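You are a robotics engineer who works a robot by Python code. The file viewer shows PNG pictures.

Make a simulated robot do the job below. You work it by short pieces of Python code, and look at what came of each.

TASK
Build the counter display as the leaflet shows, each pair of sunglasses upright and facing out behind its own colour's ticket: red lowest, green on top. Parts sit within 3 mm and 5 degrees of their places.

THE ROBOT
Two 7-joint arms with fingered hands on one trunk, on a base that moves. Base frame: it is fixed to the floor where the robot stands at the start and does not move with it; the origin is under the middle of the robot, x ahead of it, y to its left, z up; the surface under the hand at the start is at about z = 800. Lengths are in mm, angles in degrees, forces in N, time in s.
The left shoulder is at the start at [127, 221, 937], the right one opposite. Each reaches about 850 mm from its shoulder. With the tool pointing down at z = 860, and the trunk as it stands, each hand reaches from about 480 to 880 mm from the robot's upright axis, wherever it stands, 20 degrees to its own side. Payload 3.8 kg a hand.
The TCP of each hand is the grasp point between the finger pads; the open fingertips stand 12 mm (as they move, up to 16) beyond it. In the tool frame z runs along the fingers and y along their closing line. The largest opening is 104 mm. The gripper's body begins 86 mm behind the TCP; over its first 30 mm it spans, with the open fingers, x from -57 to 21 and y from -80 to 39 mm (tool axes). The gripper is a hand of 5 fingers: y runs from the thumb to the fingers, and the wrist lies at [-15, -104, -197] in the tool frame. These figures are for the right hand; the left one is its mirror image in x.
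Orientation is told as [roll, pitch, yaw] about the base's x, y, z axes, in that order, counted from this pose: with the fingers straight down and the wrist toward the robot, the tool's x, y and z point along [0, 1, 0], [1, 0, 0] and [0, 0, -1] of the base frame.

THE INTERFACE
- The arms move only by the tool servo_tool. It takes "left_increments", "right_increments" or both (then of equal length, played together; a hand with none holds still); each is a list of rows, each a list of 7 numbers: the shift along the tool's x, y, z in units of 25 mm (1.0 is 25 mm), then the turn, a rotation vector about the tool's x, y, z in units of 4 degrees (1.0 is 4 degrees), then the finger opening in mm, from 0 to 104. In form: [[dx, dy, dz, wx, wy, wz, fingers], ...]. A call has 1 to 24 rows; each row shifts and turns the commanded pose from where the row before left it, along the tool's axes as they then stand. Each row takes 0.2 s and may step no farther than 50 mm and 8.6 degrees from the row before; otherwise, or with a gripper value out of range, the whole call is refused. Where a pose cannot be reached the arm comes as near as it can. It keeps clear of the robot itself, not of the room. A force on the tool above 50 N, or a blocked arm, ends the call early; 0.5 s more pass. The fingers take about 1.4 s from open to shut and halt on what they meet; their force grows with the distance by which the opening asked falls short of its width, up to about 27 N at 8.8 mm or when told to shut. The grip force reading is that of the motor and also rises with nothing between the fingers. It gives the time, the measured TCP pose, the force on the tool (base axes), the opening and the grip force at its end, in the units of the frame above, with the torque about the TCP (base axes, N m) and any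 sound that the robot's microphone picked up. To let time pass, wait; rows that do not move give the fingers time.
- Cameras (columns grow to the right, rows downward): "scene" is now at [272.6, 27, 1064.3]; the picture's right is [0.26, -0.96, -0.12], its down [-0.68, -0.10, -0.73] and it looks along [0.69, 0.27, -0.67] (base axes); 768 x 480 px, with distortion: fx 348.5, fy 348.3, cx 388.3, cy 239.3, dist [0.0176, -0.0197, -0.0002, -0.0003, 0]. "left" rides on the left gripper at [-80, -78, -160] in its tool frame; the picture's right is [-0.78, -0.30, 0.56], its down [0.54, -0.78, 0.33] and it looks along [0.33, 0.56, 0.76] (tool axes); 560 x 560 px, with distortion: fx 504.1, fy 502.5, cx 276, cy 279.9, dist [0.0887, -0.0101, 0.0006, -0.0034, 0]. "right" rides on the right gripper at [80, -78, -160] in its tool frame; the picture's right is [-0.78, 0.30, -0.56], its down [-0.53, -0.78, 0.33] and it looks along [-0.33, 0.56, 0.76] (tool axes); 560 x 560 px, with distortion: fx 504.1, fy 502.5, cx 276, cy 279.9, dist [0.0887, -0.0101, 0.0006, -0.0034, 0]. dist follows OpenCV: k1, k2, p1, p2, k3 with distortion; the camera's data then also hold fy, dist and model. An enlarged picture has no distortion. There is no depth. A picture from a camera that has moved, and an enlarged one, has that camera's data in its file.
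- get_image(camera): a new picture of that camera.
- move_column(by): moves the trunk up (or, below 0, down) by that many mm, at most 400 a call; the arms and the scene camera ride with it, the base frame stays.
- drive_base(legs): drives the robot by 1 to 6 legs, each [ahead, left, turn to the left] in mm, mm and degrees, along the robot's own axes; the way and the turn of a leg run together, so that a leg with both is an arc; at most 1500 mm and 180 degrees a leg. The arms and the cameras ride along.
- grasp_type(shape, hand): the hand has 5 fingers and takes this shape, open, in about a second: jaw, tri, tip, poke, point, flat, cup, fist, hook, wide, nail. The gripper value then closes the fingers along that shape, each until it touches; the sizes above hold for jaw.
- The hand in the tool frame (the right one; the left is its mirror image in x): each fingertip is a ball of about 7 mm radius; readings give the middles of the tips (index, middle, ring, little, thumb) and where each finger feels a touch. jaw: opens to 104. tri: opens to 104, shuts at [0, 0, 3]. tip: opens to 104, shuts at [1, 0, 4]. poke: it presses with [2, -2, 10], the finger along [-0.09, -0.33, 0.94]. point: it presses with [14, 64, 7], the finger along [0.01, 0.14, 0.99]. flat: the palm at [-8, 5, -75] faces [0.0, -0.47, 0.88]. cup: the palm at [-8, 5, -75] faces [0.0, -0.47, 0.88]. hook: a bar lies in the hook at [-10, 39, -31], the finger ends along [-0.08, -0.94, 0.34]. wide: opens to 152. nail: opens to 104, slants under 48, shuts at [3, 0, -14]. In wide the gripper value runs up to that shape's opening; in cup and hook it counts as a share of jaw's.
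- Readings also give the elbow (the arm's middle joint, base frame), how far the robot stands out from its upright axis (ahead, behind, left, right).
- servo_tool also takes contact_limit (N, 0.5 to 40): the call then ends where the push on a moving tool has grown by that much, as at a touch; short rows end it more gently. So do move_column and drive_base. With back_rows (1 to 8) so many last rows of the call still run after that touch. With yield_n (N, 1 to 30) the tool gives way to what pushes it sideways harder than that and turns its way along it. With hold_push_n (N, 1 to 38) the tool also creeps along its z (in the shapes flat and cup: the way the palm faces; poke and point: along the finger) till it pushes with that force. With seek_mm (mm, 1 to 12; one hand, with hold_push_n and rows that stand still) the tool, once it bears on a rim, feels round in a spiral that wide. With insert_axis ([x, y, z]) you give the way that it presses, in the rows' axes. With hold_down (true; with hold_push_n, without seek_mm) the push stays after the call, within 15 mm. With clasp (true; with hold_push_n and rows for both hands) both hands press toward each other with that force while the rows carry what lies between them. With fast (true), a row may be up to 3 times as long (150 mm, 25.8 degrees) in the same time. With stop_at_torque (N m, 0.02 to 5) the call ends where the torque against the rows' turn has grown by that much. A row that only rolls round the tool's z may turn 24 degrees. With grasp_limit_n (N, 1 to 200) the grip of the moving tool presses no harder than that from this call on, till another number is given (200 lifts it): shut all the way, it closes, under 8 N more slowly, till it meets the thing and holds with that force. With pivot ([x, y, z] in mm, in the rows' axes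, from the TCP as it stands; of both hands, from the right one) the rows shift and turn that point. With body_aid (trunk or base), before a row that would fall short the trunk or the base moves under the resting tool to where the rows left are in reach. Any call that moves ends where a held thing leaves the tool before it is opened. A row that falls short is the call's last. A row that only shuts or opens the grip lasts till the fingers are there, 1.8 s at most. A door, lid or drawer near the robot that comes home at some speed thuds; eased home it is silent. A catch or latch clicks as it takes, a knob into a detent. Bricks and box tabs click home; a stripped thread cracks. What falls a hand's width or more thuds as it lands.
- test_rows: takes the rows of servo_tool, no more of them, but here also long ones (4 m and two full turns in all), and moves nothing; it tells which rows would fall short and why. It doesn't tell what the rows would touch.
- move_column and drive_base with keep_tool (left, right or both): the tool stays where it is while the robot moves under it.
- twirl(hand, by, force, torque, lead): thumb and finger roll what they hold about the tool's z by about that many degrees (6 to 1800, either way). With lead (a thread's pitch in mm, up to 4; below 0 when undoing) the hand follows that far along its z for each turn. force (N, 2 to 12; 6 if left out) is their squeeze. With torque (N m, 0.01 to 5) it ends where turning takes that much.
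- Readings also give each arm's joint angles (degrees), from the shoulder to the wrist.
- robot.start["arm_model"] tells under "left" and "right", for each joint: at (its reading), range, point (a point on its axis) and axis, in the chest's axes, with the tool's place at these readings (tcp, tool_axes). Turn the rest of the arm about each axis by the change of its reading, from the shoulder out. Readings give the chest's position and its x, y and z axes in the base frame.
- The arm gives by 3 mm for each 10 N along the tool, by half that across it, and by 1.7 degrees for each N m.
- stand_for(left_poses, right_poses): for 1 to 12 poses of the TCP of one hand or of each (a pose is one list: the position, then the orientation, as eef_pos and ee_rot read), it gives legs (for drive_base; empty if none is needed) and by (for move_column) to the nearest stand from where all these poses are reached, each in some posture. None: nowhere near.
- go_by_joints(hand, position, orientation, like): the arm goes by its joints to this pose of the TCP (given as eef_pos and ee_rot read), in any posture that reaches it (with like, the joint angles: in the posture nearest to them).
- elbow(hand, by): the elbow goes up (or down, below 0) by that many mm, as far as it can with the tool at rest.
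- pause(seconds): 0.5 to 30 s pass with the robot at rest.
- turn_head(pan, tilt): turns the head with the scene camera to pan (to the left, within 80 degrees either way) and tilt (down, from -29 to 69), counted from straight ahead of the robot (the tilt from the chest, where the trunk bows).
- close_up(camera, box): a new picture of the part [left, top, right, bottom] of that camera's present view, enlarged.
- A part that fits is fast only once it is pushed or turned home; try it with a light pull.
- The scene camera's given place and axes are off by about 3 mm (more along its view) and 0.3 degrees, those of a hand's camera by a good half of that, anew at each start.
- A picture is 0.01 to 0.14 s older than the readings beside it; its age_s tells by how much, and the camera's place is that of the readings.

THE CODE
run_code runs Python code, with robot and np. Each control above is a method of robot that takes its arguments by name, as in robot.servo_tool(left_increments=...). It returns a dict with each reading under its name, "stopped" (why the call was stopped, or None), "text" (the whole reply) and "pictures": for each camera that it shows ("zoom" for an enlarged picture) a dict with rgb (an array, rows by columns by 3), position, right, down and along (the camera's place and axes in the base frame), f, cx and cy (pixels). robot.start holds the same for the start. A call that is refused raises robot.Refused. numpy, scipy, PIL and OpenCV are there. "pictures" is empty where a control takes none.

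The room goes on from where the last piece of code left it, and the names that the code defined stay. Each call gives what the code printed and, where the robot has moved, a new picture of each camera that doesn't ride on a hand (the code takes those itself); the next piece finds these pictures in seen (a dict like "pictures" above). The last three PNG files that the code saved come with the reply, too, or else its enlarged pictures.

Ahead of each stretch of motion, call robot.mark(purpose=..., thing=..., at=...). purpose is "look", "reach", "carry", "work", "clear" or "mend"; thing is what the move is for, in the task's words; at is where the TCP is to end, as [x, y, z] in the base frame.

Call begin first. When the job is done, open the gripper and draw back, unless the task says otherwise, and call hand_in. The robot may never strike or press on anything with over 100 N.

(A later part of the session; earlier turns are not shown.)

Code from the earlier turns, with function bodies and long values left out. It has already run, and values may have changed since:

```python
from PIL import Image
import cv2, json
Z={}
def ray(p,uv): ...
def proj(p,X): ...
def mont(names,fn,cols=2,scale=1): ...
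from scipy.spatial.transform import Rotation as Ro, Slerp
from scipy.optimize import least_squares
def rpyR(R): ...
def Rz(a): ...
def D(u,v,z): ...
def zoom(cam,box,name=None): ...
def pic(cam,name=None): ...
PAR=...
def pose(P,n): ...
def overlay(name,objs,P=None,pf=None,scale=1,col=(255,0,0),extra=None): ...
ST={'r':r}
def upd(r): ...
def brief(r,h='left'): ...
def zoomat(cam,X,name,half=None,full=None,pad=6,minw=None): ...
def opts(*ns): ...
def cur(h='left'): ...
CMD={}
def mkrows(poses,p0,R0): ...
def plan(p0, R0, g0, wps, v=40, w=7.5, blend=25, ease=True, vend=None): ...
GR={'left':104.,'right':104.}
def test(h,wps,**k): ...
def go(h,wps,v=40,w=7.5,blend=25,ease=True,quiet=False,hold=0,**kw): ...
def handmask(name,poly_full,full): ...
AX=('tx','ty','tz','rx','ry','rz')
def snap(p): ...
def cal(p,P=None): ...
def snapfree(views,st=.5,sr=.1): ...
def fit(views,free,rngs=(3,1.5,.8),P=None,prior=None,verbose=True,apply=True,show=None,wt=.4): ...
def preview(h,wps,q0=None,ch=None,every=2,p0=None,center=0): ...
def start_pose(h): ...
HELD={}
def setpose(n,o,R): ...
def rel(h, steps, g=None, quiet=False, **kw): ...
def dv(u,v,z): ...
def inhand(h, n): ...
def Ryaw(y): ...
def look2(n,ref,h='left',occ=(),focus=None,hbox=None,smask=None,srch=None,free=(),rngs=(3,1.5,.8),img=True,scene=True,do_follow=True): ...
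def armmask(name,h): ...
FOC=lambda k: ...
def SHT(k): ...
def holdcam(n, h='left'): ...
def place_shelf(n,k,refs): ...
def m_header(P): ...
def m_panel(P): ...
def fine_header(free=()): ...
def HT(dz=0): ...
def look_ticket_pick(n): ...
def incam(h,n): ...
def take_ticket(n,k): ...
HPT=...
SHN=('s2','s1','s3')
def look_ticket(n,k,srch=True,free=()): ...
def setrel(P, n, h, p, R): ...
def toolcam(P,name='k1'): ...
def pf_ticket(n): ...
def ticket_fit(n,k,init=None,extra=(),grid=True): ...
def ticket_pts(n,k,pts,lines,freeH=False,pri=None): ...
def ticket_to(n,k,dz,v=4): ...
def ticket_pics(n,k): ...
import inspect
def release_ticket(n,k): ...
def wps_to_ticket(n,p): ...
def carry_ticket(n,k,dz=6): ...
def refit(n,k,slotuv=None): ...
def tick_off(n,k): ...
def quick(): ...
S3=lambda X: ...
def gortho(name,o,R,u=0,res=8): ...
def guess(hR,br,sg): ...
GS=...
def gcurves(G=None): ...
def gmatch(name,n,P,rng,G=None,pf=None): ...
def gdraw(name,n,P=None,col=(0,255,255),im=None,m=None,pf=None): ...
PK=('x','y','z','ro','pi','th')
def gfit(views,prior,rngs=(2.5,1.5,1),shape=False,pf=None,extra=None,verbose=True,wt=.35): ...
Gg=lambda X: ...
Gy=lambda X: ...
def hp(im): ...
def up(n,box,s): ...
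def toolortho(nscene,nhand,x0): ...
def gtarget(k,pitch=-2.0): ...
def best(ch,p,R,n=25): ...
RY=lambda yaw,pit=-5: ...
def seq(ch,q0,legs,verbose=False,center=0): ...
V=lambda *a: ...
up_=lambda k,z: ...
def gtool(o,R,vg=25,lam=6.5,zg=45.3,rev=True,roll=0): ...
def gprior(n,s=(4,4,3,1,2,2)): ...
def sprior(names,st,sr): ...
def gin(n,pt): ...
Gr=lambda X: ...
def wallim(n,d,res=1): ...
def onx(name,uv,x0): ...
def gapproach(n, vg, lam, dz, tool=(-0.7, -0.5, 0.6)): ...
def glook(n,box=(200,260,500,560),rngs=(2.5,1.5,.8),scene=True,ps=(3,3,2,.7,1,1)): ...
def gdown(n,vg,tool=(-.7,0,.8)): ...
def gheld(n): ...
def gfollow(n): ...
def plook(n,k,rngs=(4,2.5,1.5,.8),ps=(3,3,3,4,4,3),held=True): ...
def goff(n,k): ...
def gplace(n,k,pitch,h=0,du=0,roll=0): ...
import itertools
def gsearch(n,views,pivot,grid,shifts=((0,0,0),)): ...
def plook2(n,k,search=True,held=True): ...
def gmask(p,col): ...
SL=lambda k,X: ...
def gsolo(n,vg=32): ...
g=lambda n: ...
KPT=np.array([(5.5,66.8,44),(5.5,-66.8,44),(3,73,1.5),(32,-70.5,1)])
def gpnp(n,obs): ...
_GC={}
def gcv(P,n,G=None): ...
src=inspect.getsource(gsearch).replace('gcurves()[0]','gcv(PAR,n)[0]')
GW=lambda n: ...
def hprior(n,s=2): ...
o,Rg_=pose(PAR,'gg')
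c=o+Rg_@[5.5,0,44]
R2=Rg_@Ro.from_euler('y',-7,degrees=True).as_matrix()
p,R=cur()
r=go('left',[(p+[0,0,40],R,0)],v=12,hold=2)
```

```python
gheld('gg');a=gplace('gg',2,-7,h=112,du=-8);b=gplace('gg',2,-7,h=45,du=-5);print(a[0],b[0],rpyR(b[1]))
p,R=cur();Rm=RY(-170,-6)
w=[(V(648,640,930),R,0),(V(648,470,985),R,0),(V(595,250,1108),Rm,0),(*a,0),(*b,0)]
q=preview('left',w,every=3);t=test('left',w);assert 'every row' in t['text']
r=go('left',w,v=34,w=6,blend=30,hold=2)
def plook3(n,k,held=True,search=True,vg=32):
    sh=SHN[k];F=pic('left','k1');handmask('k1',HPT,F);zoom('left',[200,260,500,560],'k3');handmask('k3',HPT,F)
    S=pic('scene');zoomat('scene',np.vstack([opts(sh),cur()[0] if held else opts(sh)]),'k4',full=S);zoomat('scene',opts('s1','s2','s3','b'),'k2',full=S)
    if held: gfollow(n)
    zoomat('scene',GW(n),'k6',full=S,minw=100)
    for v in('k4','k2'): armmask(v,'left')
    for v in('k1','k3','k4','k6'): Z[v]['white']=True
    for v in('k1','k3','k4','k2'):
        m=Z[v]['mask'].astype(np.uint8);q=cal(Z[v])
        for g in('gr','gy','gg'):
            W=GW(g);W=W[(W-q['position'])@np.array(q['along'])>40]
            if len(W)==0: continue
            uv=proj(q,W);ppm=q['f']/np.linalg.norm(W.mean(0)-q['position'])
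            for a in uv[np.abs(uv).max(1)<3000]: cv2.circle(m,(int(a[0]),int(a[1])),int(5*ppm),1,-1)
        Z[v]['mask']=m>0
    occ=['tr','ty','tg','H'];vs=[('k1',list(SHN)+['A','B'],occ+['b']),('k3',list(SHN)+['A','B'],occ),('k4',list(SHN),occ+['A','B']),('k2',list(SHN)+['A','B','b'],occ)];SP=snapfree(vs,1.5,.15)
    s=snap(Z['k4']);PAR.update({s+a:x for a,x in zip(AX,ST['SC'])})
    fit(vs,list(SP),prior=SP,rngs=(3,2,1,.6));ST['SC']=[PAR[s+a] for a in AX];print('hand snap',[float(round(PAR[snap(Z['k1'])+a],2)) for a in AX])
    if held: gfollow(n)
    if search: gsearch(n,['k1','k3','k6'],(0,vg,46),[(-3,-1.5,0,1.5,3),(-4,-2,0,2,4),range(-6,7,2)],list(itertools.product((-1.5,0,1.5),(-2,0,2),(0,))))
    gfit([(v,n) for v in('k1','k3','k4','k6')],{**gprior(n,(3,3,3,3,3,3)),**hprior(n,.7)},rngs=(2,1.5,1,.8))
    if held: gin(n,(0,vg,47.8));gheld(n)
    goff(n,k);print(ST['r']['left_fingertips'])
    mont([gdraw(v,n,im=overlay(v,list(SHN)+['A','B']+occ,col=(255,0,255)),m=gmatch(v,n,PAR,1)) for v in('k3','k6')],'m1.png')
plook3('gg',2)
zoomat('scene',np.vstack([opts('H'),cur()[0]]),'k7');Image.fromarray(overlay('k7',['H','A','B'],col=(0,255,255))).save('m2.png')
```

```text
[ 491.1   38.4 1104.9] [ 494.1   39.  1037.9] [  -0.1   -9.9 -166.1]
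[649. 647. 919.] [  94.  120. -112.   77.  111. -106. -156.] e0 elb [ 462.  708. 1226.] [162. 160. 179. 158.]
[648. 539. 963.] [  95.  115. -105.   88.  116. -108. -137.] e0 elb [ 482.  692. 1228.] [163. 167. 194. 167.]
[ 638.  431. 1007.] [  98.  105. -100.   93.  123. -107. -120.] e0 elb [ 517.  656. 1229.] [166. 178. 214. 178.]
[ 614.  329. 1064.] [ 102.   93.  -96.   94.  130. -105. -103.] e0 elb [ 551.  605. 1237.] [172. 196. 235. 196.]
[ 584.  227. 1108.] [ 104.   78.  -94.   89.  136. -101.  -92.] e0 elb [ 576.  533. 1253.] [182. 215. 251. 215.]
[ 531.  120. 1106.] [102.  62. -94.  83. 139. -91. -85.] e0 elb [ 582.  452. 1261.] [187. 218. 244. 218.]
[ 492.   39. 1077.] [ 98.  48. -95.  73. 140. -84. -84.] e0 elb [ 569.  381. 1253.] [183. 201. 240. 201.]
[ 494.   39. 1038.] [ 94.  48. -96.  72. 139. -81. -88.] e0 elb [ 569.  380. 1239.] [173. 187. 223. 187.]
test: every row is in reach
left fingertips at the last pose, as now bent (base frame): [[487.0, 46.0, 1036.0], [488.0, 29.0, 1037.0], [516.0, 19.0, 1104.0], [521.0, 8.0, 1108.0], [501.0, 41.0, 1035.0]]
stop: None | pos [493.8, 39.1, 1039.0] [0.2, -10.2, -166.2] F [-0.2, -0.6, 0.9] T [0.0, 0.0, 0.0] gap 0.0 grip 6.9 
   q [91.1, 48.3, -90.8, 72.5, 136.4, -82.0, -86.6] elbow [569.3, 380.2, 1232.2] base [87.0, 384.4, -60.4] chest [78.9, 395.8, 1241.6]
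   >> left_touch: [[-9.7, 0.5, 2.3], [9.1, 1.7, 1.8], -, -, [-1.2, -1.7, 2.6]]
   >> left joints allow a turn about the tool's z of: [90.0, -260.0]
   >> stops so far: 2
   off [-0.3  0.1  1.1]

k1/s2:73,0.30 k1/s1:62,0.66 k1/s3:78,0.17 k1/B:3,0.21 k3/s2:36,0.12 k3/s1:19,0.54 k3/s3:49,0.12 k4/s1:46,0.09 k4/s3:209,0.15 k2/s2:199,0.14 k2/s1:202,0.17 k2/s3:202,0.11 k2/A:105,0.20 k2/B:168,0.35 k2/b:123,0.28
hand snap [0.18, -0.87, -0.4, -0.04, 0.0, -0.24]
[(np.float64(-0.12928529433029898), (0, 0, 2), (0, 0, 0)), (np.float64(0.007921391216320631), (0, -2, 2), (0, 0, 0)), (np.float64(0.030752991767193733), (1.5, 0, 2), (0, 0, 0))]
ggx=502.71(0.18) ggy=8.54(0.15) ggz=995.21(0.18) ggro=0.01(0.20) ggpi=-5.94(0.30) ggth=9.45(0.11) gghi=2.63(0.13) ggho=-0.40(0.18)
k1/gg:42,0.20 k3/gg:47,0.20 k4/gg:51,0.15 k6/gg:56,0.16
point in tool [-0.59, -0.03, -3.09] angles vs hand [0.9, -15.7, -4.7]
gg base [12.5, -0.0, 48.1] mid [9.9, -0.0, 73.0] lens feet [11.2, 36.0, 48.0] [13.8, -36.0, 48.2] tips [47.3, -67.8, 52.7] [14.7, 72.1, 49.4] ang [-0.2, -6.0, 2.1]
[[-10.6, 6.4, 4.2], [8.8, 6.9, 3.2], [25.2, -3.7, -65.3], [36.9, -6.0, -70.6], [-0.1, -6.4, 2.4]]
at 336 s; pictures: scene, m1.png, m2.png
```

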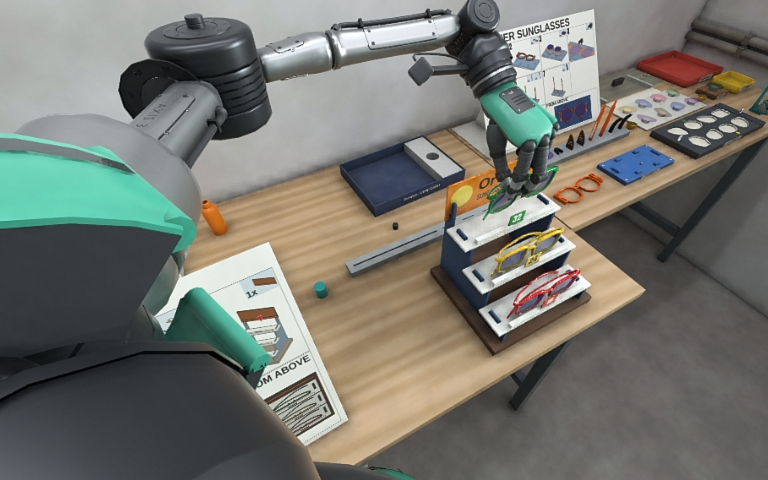

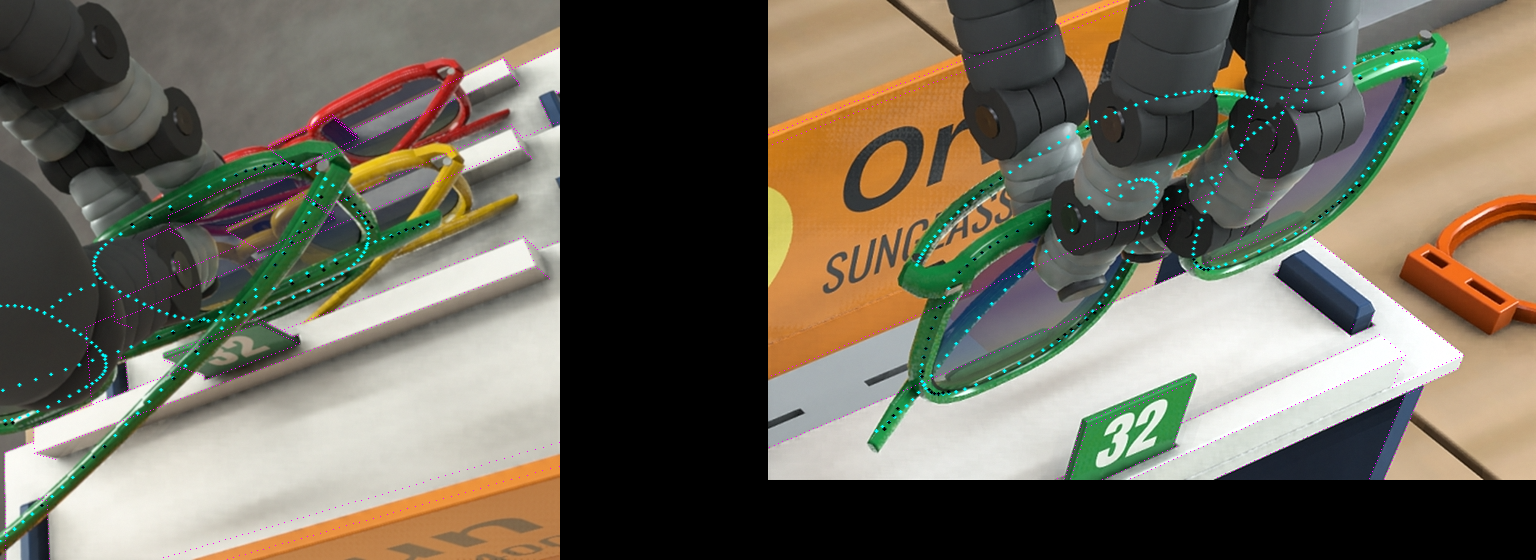

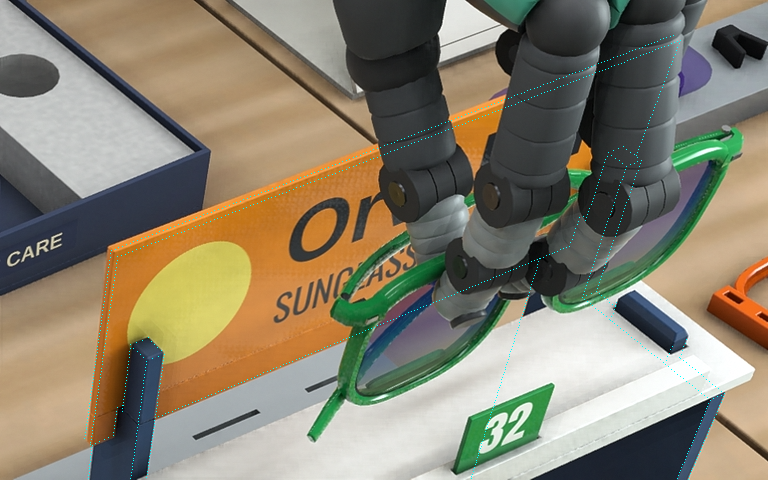

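```python
p,R=toolcam(PAR)
for nm,uv in[('IP',(424,183)),('MCP',(395,60)),('meta',(390,0))]: print(nm,onx('k7',uv,0),'r',Z['k7']['f']/np.linalg.norm(p-cal(Z['k7'])['position']))
print({k:round(v,2) for k,v in PAR.items() if k[0] in 'Hh'})
Z['hv1']=Z['k7'];Z['hv2']=Z['k3'];Z['hv3']=Z['k1']
qs=cal(Z['k7']);qh=cal(Z['k3'])
# top front edge: intersect the two viewing planes
def plane(q,a,b): n=np.cross(ray(q,a)[0],ray(q,b)[0]);return n/np.linalg.norm(n),np.array(q['position'])
(n1,c1),(n2,c2)=plane(qs,(113,250),(375,152)),plane(qh,(200,555),(555,456))
for v in(0,60):
    X=np.linalg.solve(np.array([n1,n2,dv(0,1,0)]),[n1@c1,n2@c2,dv(0,1,0)@D(0,v,0)]);print('header top front',SL(2,X),X)
```

```text
IP [ -0.  -16.8 -16.5] r 3.6336643598401204
MCP [  0.  -29.1 -47. ] r 3.6336643598401204
meta [ -0.  -32.  -62.3] r 3.6336643598401204
{'hL': 204.0, 'hD': 54.0, 'hT': np.float64(4.33), 'Hx': np.float64(554.58), 'Hy': np.float64(14.78), 'Hz': np.float64(1028.91), 'Hth': np.float64(7.38), 'Hro': np.float64(0.18), 'Hpi': np.float64(-1.9)}
header top front [64.4 -0.1 83.3] [ 554.3   15.  1029.4]
header top front [64.7 59.9 83.5] [ 547.    74.5 1029.8]
at 336 s; pictures: none, as the robot has not moved
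```

```python
a=gplace('gg',2,-6.3,h=32,du=-1.5,roll=.2);b=gplace('gg',2,-6.3,h=4,du=-.3,roll=.2);print(a[0],b[0],rpyR(b[1]))
r=go('left',[(*a,0),(*b,0)],v=7,w=1.5,blend=8,hold=2,contact_limit=3)
plook3('gg',2)
zoomat('scene',np.vstack([opts('H'),cur()[0]]),'k7');Image.fromarray(Z['k7']['rgb']).save('m2.png')
```

```text
[ 497.1   39.5 1023.1] [498.2  39.7 995.1] [  -0.2   -9.8 -168.2]
stop: None | pos [498.9, 39.0, 994.3] [-0.4, -9.8, -167.8] F [-0.6, -0.7, -0.2] T [0.02, 0.02, 0.0] gap 0.0 grip 6.6 
   q [86.3, 46.1, -90.7, 68.5, 134.8, -81.9, -91.5] elbow [564.0, 371.1, 1214.2] base [87.1, 384.4, -60.4] chest [78.8, 395.9, 1241.6]
   >> left_touch: [[-8.6, 1.1, 2.8], [9.2, 2.0, 1.0], -, -, [-1.0, -1.8, 2.5]]
   >> left joints allow a turn about the tool's z of: [90.0, -250.0]
   >> stops so far: 2
   off [ 0.7 -0.7 -0.8]

k1/s2:59,0.19 k1/s1:50,0.46 k1/s3:74,0.13 k1/A:1,1.49 k1/B:24,0.42 k3/s2:25,0.20 k3/s1:20,0.30 k3/s3:29,0.23 k3/B:5,0.08 k4/s1:49,0.05 k4/s3:193,0.13 k2/s2:199,0.14 k2/s1:204,0.17 k2/s3:195,0.12 k2/A:98,0.13 k2/B:165,0.35 k2/b:123,0.28
hand snap [1.13, -0.79, 2.45, -0.05, -0.06, -0.05]
[(np.float64(0.0755461143393588), (1.5, -2, 0), (0, 0, 0)), (np.float64(0.1582509291509151), (0, -2, 0), (0, 0, 0)), (np.float64(0.2420009086696725), (0, 0, 0), (0, 0, 0))]
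ggx=506.32(0.14) ggy=10.32(0.17) ggz=950.21(0.16) ggro=1.35(0.22) ggpi=-6.72(0.25) ggth=7.47(0.10) gghi=2.52(0.11) ggho=0.19(0.22)
k1/gg:45,0.13 k3/gg:46,0.18 k4/gg:59,0.22 k6/gg:57,0.19
point in tool [-0.75, -0.34, -3.94] angles vs hand [1.8, -16.2, -4.8]
gg base [16.3, 1.2, 3.1] mid [13.4, 0.6, 27.9] lens feet [16.2, 37.1, 3.8] [16.5, -34.8, 2.4] tips [48.9, -67.8, 6.6] [20.8, 73.1, 6.1] ang [1.2, -6.7, 0.1]
[[-10.6, 6.4, 4.2], [8.8, 6.9, 3.2], [25.2, -3.7, -65.3], [36.9, -6.0, -70.6], [-0.1, -6.4, 2.4]]
at 339 s; pictures: scene, m1.png, m2.png
```

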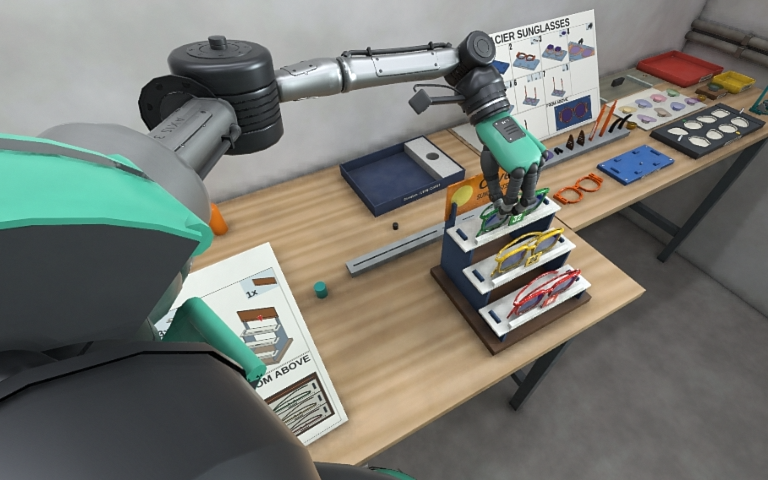

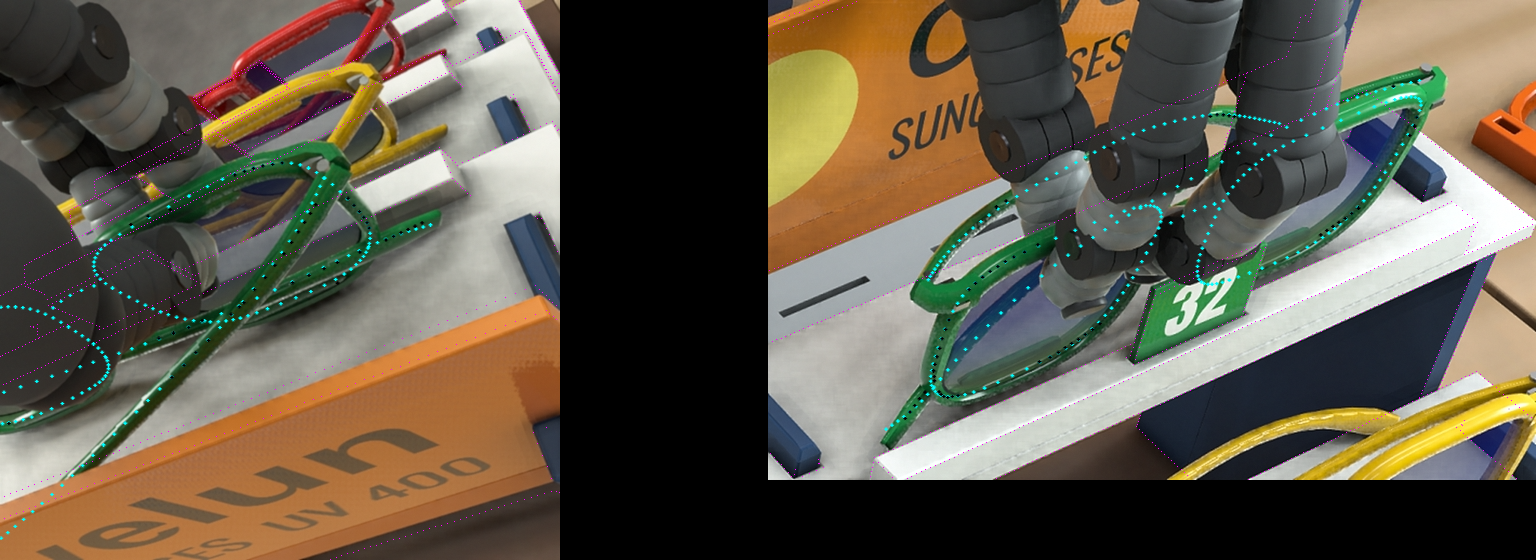

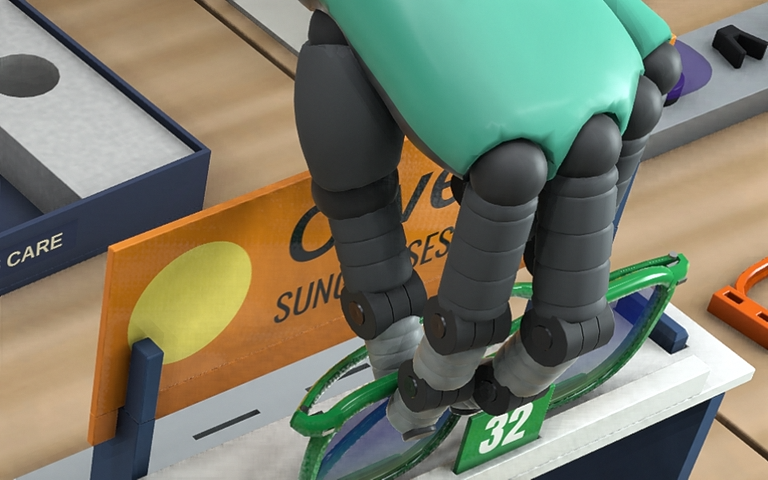

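```python
import inspect
print(cur('left'))
b=gplace('gg',2,-6.5,h=-.2,du=0,roll=.3)
print(b)
```

```text
(array([498.9,  39. , 994.3]), array([[ 0.2, -1. , -0.2],
       [-1. , -0.2, -0. ],
       [-0. ,  0.2, -1. ]]))
(array([499.4,  38.6, 990.6]), array([[ 0.2, -1. , -0.2],
       [-1. , -0.2, -0. ],
       [ 0. ,  0.2, -1. ]]))
at 339 s; pictures: none, as the robot has not moved
```

```python
robot.mark(purpose='carry',thing='green sunglasses',at=[float(x) for x in b[0]])
r=go('left',[(*b,0)],v=1.2,w=1,hold=2,contact_limit=2.5)
plook3('gg',2)
```

```text
stop: None | pos [499.5, 39.0, 991.9] [0.4, -10.0, -168.5] F [-0.5, 0.6, 0.2] T [0.01, -0.01, -0.01] gap 0.0 grip 7.0 
   q [85.7, 46.1, -90.3, 68.2, 134.7, -81.7, -92.7] elbow [565.8, 373.0, 1211.2] base [87.1, 384.4, -60.4] chest [78.9, 396.2, 1241.6]
   >> left_touch: [[-8.5, 1.3, 3.4], [8.6, 1.9, 0.6], -, -, [-1.3, -2.1, 2.3]]
   >> left joints allow a turn about the tool's z of: [90.0, -260.0]
   >> stops so far: 2
   off [0.1 0.4 1.3]

k1/s2:57,0.17 k1/s1:51,0.61 k1/s3:65,0.16 k1/A:1,1.25 k1/B:26,0.22 k3/s2:17,0.18 k3/s1:18,0.31 k3/s3:22,0.16 k3/B:6,0.15 k4/s1:49,0.07 k4/s3:189,0.14 k2/s2:199,0.16 k2/s1:201,0.16 k2/s3:189,0.13 k2/A:101,0.15 k2/B:166,0.35 k2/b:123,0.26
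hand snap [1.1, -0.45, 0.74, -0.05, -0.02, -0.03]
[(np.float64(0.11340853909537167), (1.5, 0, 0), (0, 0, 0)), (np.float64(0.13015565088705056), (1.5, -2, 0), (0, 0, 0)), (np.float64(0.1361711083007671), (0, 0, 0), (0, 0, 0))]
ggx=507.25(0.13) ggy=9.42(0.17) ggz=947.04(0.16) ggro=0.82(0.21) ggpi=-6.83(0.25) ggth=7.23(0.11) gghi=2.43(0.11) ggho=0.16(0.20)
k1/gg:49,0.13 k3/gg:48,0.20 k4/gg:60,0.19 k6/gg:58,0.18
point in tool [-0.68, -0.23, -3.98] angles vs hand [2.0, -16.5, -4.6]
gg base [17.1, 0.1, -0.0] mid [14.1, -0.1, 24.8] lens feet [17.2, 36.1, 0.3] [17.1, -35.9, -0.4] tips [49.3, -68.9, 4.1] [22.0, 72.1, 2.3] ang [0.6, -6.9, -0.1]
[[-10.6, 6.4, 4.2], [8.8, 6.9, 3.2], [25.2, -3.7, -65.3], [36.9, -6.0, -70.6], [-0.1, -6.4, 2.4]]
at 340 s; pictures: scene, m1.png
```

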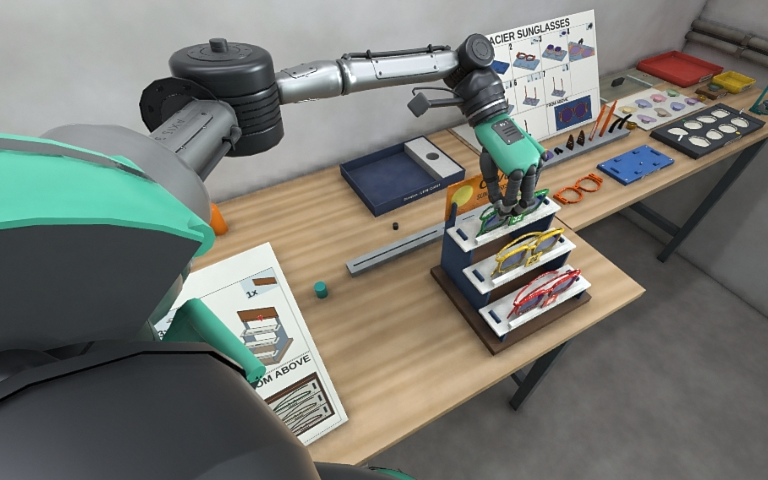

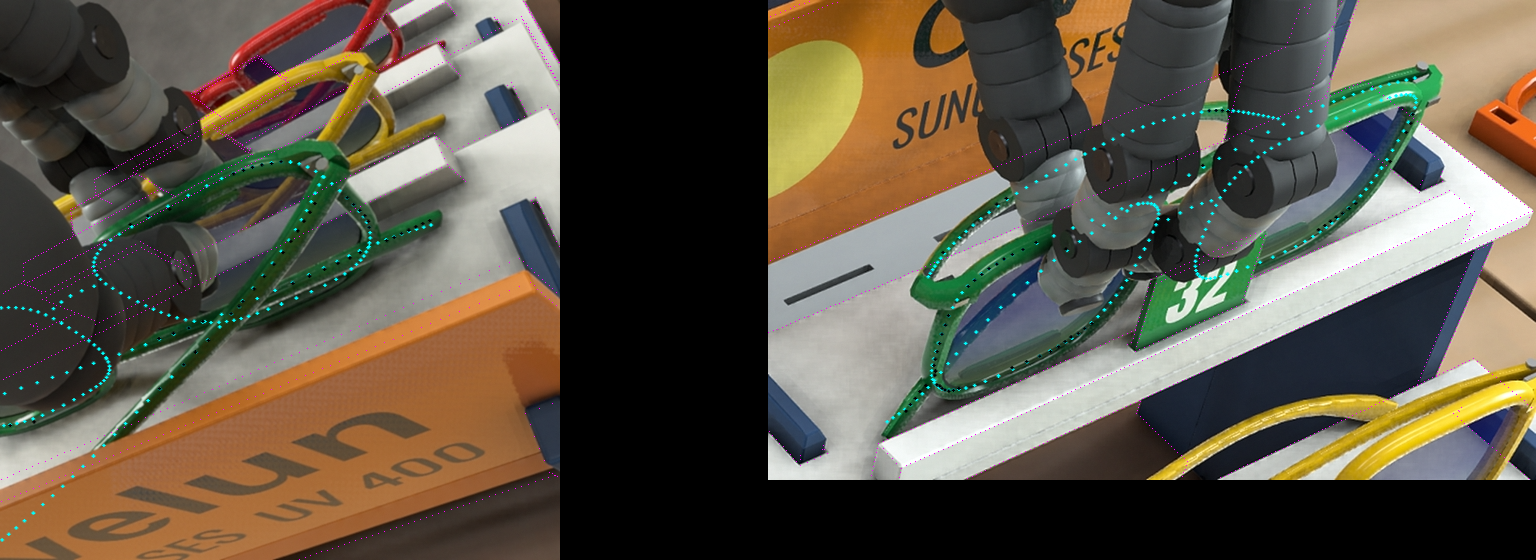

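```python
p,R=cur('left')
robot.mark(purpose='clear',thing='green sunglasses',at=[430,250,1100])
r=rel('left',[dv(0,0,0)]*5,g=[3,7,11,13,13])
HELD.pop('gg',None)
plook3('gg',2,held=False)
```

```text
stop: None | pos [499.6, 39.0, 991.7] [0.3, -10.0, -168.5] F [0.5, 0.4, 0.0] T [0.01, 0.03, 0.0] gap 11.8 grip 0.1 
   q [85.7, 46.1, -90.3, 68.3, 134.7, -81.7, -92.7] elbow [565.8, 373.0, 1211.2] base [87.1, 384.4, -60.4] chest [78.9, 396.0, 1241.6]
   >> left joints allow a turn about the tool's z of: [90.0, -260.0]
   >> stops so far: 2
   moved [ 0.1 -0.  -0.2]

k1/s2:56,0.16 k1/s1:52,0.63 k1/s3:65,0.19 k1/A:1,1.46 k1/B:25,0.16 k3/s2:16,0.16 k3/s1:17,0.29 k3/s3:24,0.20 k3/B:6,0.14 k4/s1:49,0.06 k4/s3:182,0.14 k2/s2:199,0.15 k2/s1:202,0.16 k2/s3:181,0.12 k2/A:102,0.16 k2/B:164,0.36 k2/b:123,0.28
hand snap [0.99, -0.31, 0.77, -0.04, -0.01, -0.02]
[(np.float64(1.1429003309367007), (-1.5, 2, 0), (1.5, 2, 0)), (np.float64(1.1736594992810947), (0, 2, 0), (1.5, 2, 0)), (np.float64(1.2114756257267794), (-3, 2, 0), (1.5, 2, 0))]
ggx=506.60(0.18) ggy=8.84(0.19) ggz=947.96(0.24) ggro=-0.48(0.28) ggpi=-1.44(0.26) ggth=7.15(0.09) gghi=2.06(0.12) ggho=-0.19(0.31)
k1/gg:45,0.28 k3/gg:44,0.23 k4/gg:68,0.16 k6/gg:72,0.16
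gg base [16.3, -0.4, 0.9] mid [15.7, -0.1, 25.9] lens feet [16.5, 35.6, 0.4] [16.2, -36.4, 1.3] tips [48.6, -69.5, 3.5] [21.6, 71.6, 1.1] ang [-0.7, -1.5, -0.2]
[[-9.5, 13.0, 3.7], [8.5, 12.9, 4.4], [24.7, -7.0, -56.5], [36.7, -8.2, -62.2], [-1.0, -13.8, 3.2]]
at 342 s; pictures: scene, m1.png
```

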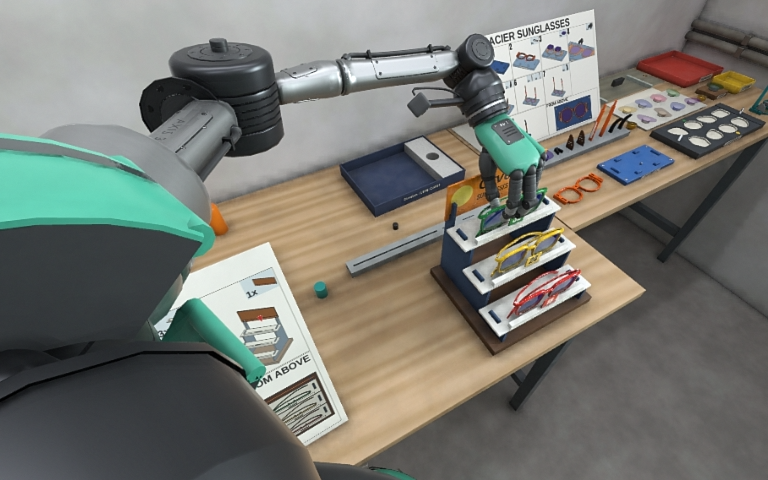

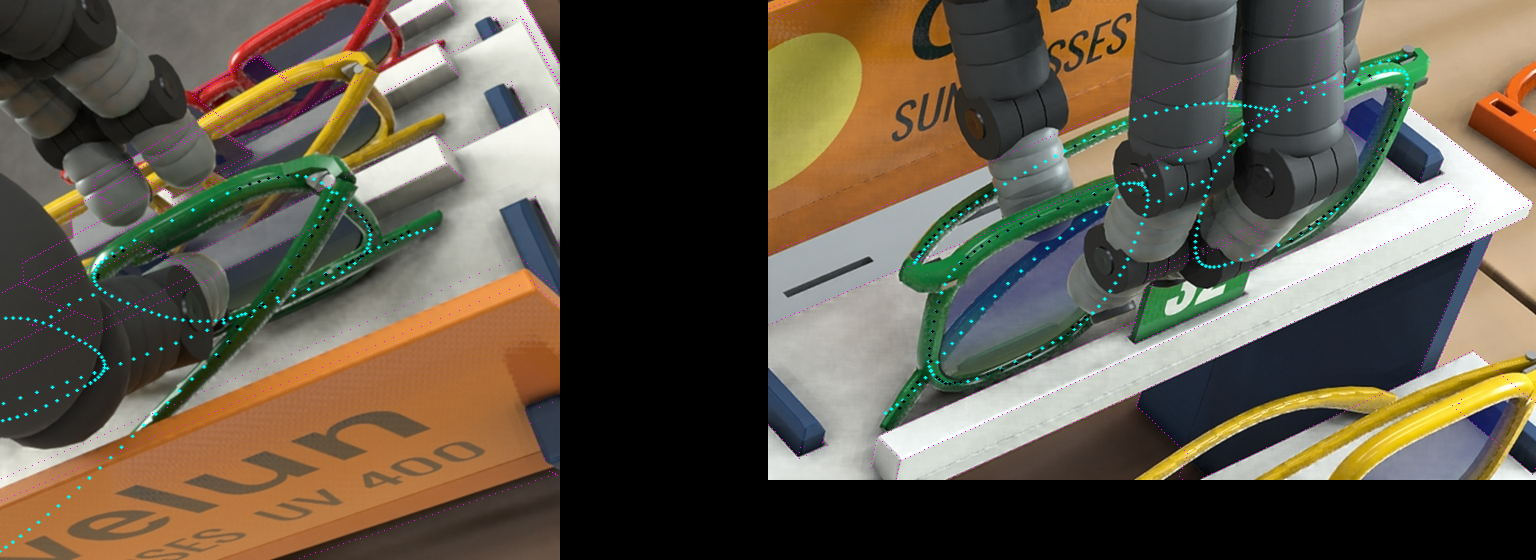

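```python
p,R=cur('left')
wps=[(p+dv(0,0,28),R,13),(p+dv(-12,10,75),R,20),(np.array([430,250,1100.]),RY(-150,-10),40)]
try: print(test('left',wps))
except Exception as e: print(e)
```

```text
test: every row is in reach
left fingertips at the last pose, as now bent (base frame): [[413.0, 252.0, 1098.0], [422.0, 236.0, 1098.0], [456.0, 237.0, 1154.0], [463.0, 229.0, 1159.0], [441.0, 257.0, 1094.0]]
{'stopped': None, 'text': 'every row is in reach\nleft fingertips at the last pose, as now bent (base frame): [[413.0, 252.0, 1098.0], [422.0, 236.0, 1098.0], [456.0, 237.0, 1154.0], [463.0, 229.0, 1159.0], [441.0, 257.0, 1094.0]]', 'every row is in reach': '', 'left fingertips at the last pose, as now bent (base frame)': [[413.0, 252.0, 1098.0], [422.0, 236.0, 1098.0], [456.0, 237.0, 1154.0], [463.0, 229.0, 1159.0], [441.0, 257.0, 1094.0]], 'pictures': {}}
at 342 s; pictures: scene
```

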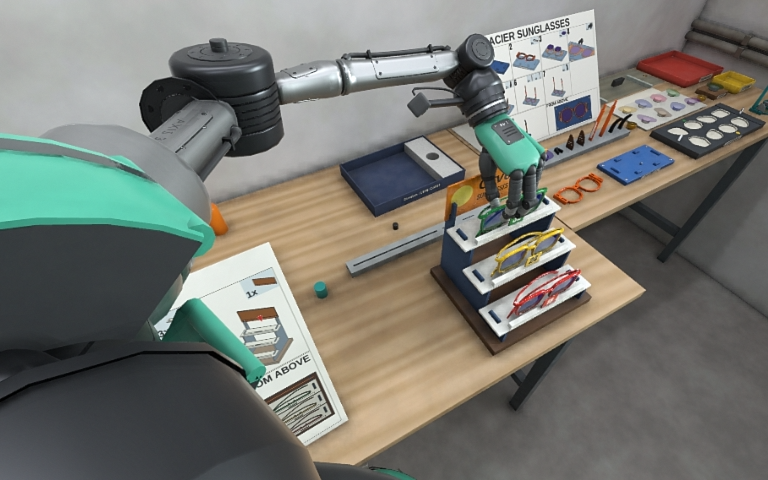

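```python
for end,yaw in (([430,250,1100.],-150),([430,200,1100.],-168),([470,200,1100.],-168),([450,180,1090.],-160)):
    print(end,yaw)
    wps=[(p+dv(0,0,28),R,13),(p+dv(-12,10,75),R,20),(np.array(end),RY(yaw,-10),40)]
    preview('left',wps,every=2)
```

```text
[430, 250, 1100.0] -150
[ 496.   41. 1027.] [ 89.  47. -89.  71. 135. -84. -89.] e0 elb [ 568.  377. 1224.] [162. 173. 213. 173.]
[ 478.   77. 1072.] [ 93.  57. -88.  86. 136. -81. -80.] e0 elb [ 580.  425. 1240.] [174. 196. 218. 195.]
[ 459.  146. 1083.] [ 94.  74. -88. 107. 135. -75. -71.] e0 elb [ 581.  510. 1242.] [175. 207. 212. 203.]
[ 440.  215. 1094.] [ 96.  90. -87. 123. 135. -72. -65.] e0 elb [ 558.  592. 1242.] [175. 202. 210. 202.]
[ 430.  250. 1100.] [ 96.  99. -86. 130. 135. -72. -63.] e0 elb [ 536.  632. 1240.] [174. 194. 209. 194.]
[430, 200, 1100.0] -168
[ 497.   41. 1026.] [ 89.  47. -90.  70. 135. -84. -89.] e0 elb [ 568.  377. 1223.] [161. 172. 212. 172.]
[ 477.   72. 1072.] [ 93.  55. -88.  83. 136. -83. -82.] e0 elb [ 578.  413. 1240.] [174. 194. 220. 194.]
[ 454.  136. 1086.] [ 94.  67. -88. 101. 136. -81. -77.] e0 elb [ 584.  478. 1243.] [176. 205. 214. 203.]
[ 430.  200. 1100.] [ 96.  80. -86. 116. 138. -80. -73.] e0 elb [ 575.  542. 1245.] [177. 208. 214. 207.]
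[470, 200, 1100.0] -168
[ 496.   41. 1030.] [ 89.  47. -89.  71. 135. -84. -89.] e0 elb [ 568.  378. 1225.] [163. 174. 214. 174.]
[ 482.   86. 1075.] [ 93.  57. -88.  85. 136. -84. -82.] e0 elb [ 581.  426. 1240.] [174. 197. 219. 197.]
[ 474.  162. 1092.] [ 95.  72. -87. 102. 137. -84. -79.] e0 elb [ 582.  503. 1244.] [176. 208. 219. 208.]
[ 470.  200. 1100.] [ 95.  80. -86. 109. 138. -85. -78.] e0 elb [ 576.  540. 1244.] [177. 208. 223. 208.]
[450, 180, 1090.0] -160
[ 496.   41. 1027.] [ 89.  47. -89.  71. 135. -84. -89.] e0 elb [ 568.  377. 1224.] [162. 173. 213. 173.]
[ 478.   77. 1072.] [ 93.  56. -88.  85. 136. -82. -81.] e0 elb [ 580.  422. 1240.] [174. 195. 218. 195.]
[ 459.  146. 1084.] [ 94.  72. -88. 105. 136. -77. -73.] e0 elb [ 582.  502. 1243.] [176. 206. 213. 204.]
[ 450.  180. 1090.] [ 95.  80. -87. 113. 136. -76. -71.] e0 elb [ 575.  541. 1243.] [176. 207. 213. 205.]
at 342 s; pictures: none, as the robot has not moved
```

```python
robot.mark(purpose='clear',thing='green sunglasses',at=[465,195,1100])
p,R=cur('left');p0,R0=start_pose('left');print(p0-p)
ps=[(p0+dv(0,0,z),R0,13.) for z in (3,9,18,30)]
ps+=plan(ps[-1][0],R0,13.,[(p0+dv(-12,10,78),R0,20),(np.array([465,195,1100.]),R0,45)],v=38,w=7.5,blend=20)
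for a in ps: print(np.round(a[0]),round(a[2]))
r=upd(robot.servo_tool(left_increments=mkrows(ps,p0,R0)));GR['left']=45;CMD['left']=(ps[-1][0],ps[-1][1]);brief(r,'left')
```

```text
[0. 0. 0.]
[500.  39. 995.] 13
[ 500.   39. 1001.] 13
[ 500.   39. 1010.] 13
[ 500.   39. 1022.] 13
[ 495.   42. 1039.] 16
[ 486.   54. 1068.] 21
[ 481.   87. 1078.] 27
[ 476.  122. 1085.] 33
[ 470.  158. 1092.] 39
[ 467.  183. 1097.] 43
[ 465.  195. 1100.] 45
stop: None | pos [466.1, 196.6, 1101.0] [0.4, -9.9, -168.5] F [-0.3, 0.0, 0.9] T [-0.01, 0.01, -0.02] gap 43.4 grip 0.1 
   q [97.0, 79.4, -86.8, 109.6, 138.5, -84.9, -77.6] elbow [578.6, 537.8, 1244.4] base [87.1, 384.4, -60.4] chest [79.2, 394.5, 1238.0]
   >> left joints allow a turn about the tool's z of: [110.0, -100.0]
   >> stops so far: 2
at 345 s; pictures: scene
```

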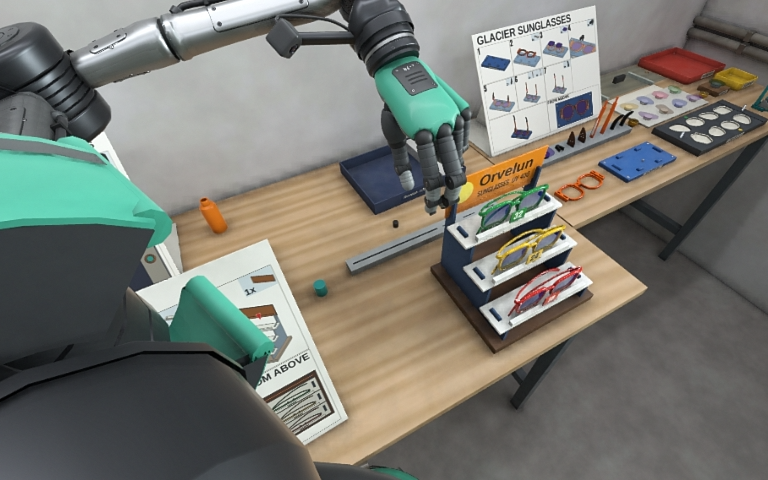

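```python
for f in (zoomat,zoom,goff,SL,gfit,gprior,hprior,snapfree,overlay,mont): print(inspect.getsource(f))
S=pic('scene')
zoom('scene',[420,135,640,365],'f1')
F=pic('left','f0')
from PIL import Image
Image.fromarray(Z['f1']['rgb']).save('a.png');Image.fromarray(Z['f0']['rgb']).save('b.png')
```

```text
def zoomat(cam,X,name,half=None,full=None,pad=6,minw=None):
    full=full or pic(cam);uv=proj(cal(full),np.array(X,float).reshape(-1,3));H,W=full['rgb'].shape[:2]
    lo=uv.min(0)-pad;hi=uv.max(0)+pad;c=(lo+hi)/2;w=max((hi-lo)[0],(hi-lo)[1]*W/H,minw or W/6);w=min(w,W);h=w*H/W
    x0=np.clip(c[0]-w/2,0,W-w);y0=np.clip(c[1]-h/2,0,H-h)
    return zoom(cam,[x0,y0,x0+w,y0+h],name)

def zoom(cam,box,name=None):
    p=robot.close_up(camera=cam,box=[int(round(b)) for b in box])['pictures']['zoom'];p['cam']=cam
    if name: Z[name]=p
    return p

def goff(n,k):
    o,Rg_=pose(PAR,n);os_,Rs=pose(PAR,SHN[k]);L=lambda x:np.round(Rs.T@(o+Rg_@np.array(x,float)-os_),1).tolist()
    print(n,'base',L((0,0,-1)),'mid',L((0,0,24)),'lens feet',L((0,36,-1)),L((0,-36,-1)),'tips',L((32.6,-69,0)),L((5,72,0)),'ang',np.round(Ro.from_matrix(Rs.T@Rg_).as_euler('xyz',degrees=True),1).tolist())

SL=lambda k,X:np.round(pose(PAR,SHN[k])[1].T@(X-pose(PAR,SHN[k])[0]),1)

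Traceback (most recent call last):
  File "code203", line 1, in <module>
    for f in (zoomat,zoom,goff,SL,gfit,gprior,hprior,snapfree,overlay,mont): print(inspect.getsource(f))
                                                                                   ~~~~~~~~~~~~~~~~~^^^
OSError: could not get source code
at 345 s; pictures: none, as the robot has not moved
```

```python
from PIL import Image
S=pic('scene')
zoomat('scene',opts('s1','s2','s3','b','H'),'f1',full=S)
for k,(n,sh) in enumerate(zip(('gr','gy','gg'),SHN)):
    zoomat('scene',np.vstack([opts(sh),GW(n)]),'f'+n,full=S,minw=100,pad=3)
def msk(v):
    q=cal(Z[v]);m=np.zeros(Z[v]['rgb'].shape[:2],np.uint8)
    for g in('gr','gy','gg'):
        W=GW(g);uv=proj(q,W);ppm=q['f']/np.linalg.norm(W.mean(0)-q['position'])
        for a in uv[np.abs(uv).max(1)<3000]: cv2.circle(m,(int(a[0]),int(a[1])),int(5*ppm),1,-1)
    Z[v]['mask']=m>0
for v in('f1','fgr','fgy','fgg'): msk(v)
occ=['tr','ty','tg','H']
vs=[('f1',list(SHN)+['A','B','b'],occ)]+[('f'+n,list(SHN),occ+['A','B']) for n in('gr','gy','gg')]
SP=snapfree(vs,4,.4);print(SP.keys())
s=snap(Z['f1']);PAR.update({s+a:x for a,x in zip(AX,ST['SC'])})
fit(vs,list(SP),prior=SP,rngs=(5,3,2,1,.6))
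for v in('fgr','fgy','fgg'): Z[v]['white']=True
mont([overlay('f1',list(SHN)+['A','B','b']+occ,col=(255,0,255)),Z['f1']['rgb']],'m1.png')
mont([Z['fgr']['rgb'],Z['fgy']['rgb']],'m2.png')
mont([Z['fgg']['rgb'],pic('left')['rgb']],'m3.png')
```

```text
dict_keys(['n187tx', 'n187ty', 'n187tz', 'n187rx', 'n187ry', 'n187rz'])

f1/s2:197,0.20 f1/s1:200,0.26 f1/s3:179,0.14 f1/A:138,0.26 f1/B:160,0.33 f1/b:123,0.32 fgr/s2:199,0.12 fgr/s1:105,0.12 fgy/s2:34,0.18 fgy/s1:203,0.09 fgy/s3:76,0.08 fgg/s1:34,0.08 fgg/s3:184,0.14
at 345 s; pictures: m1.png, m2.png, m3.png
```

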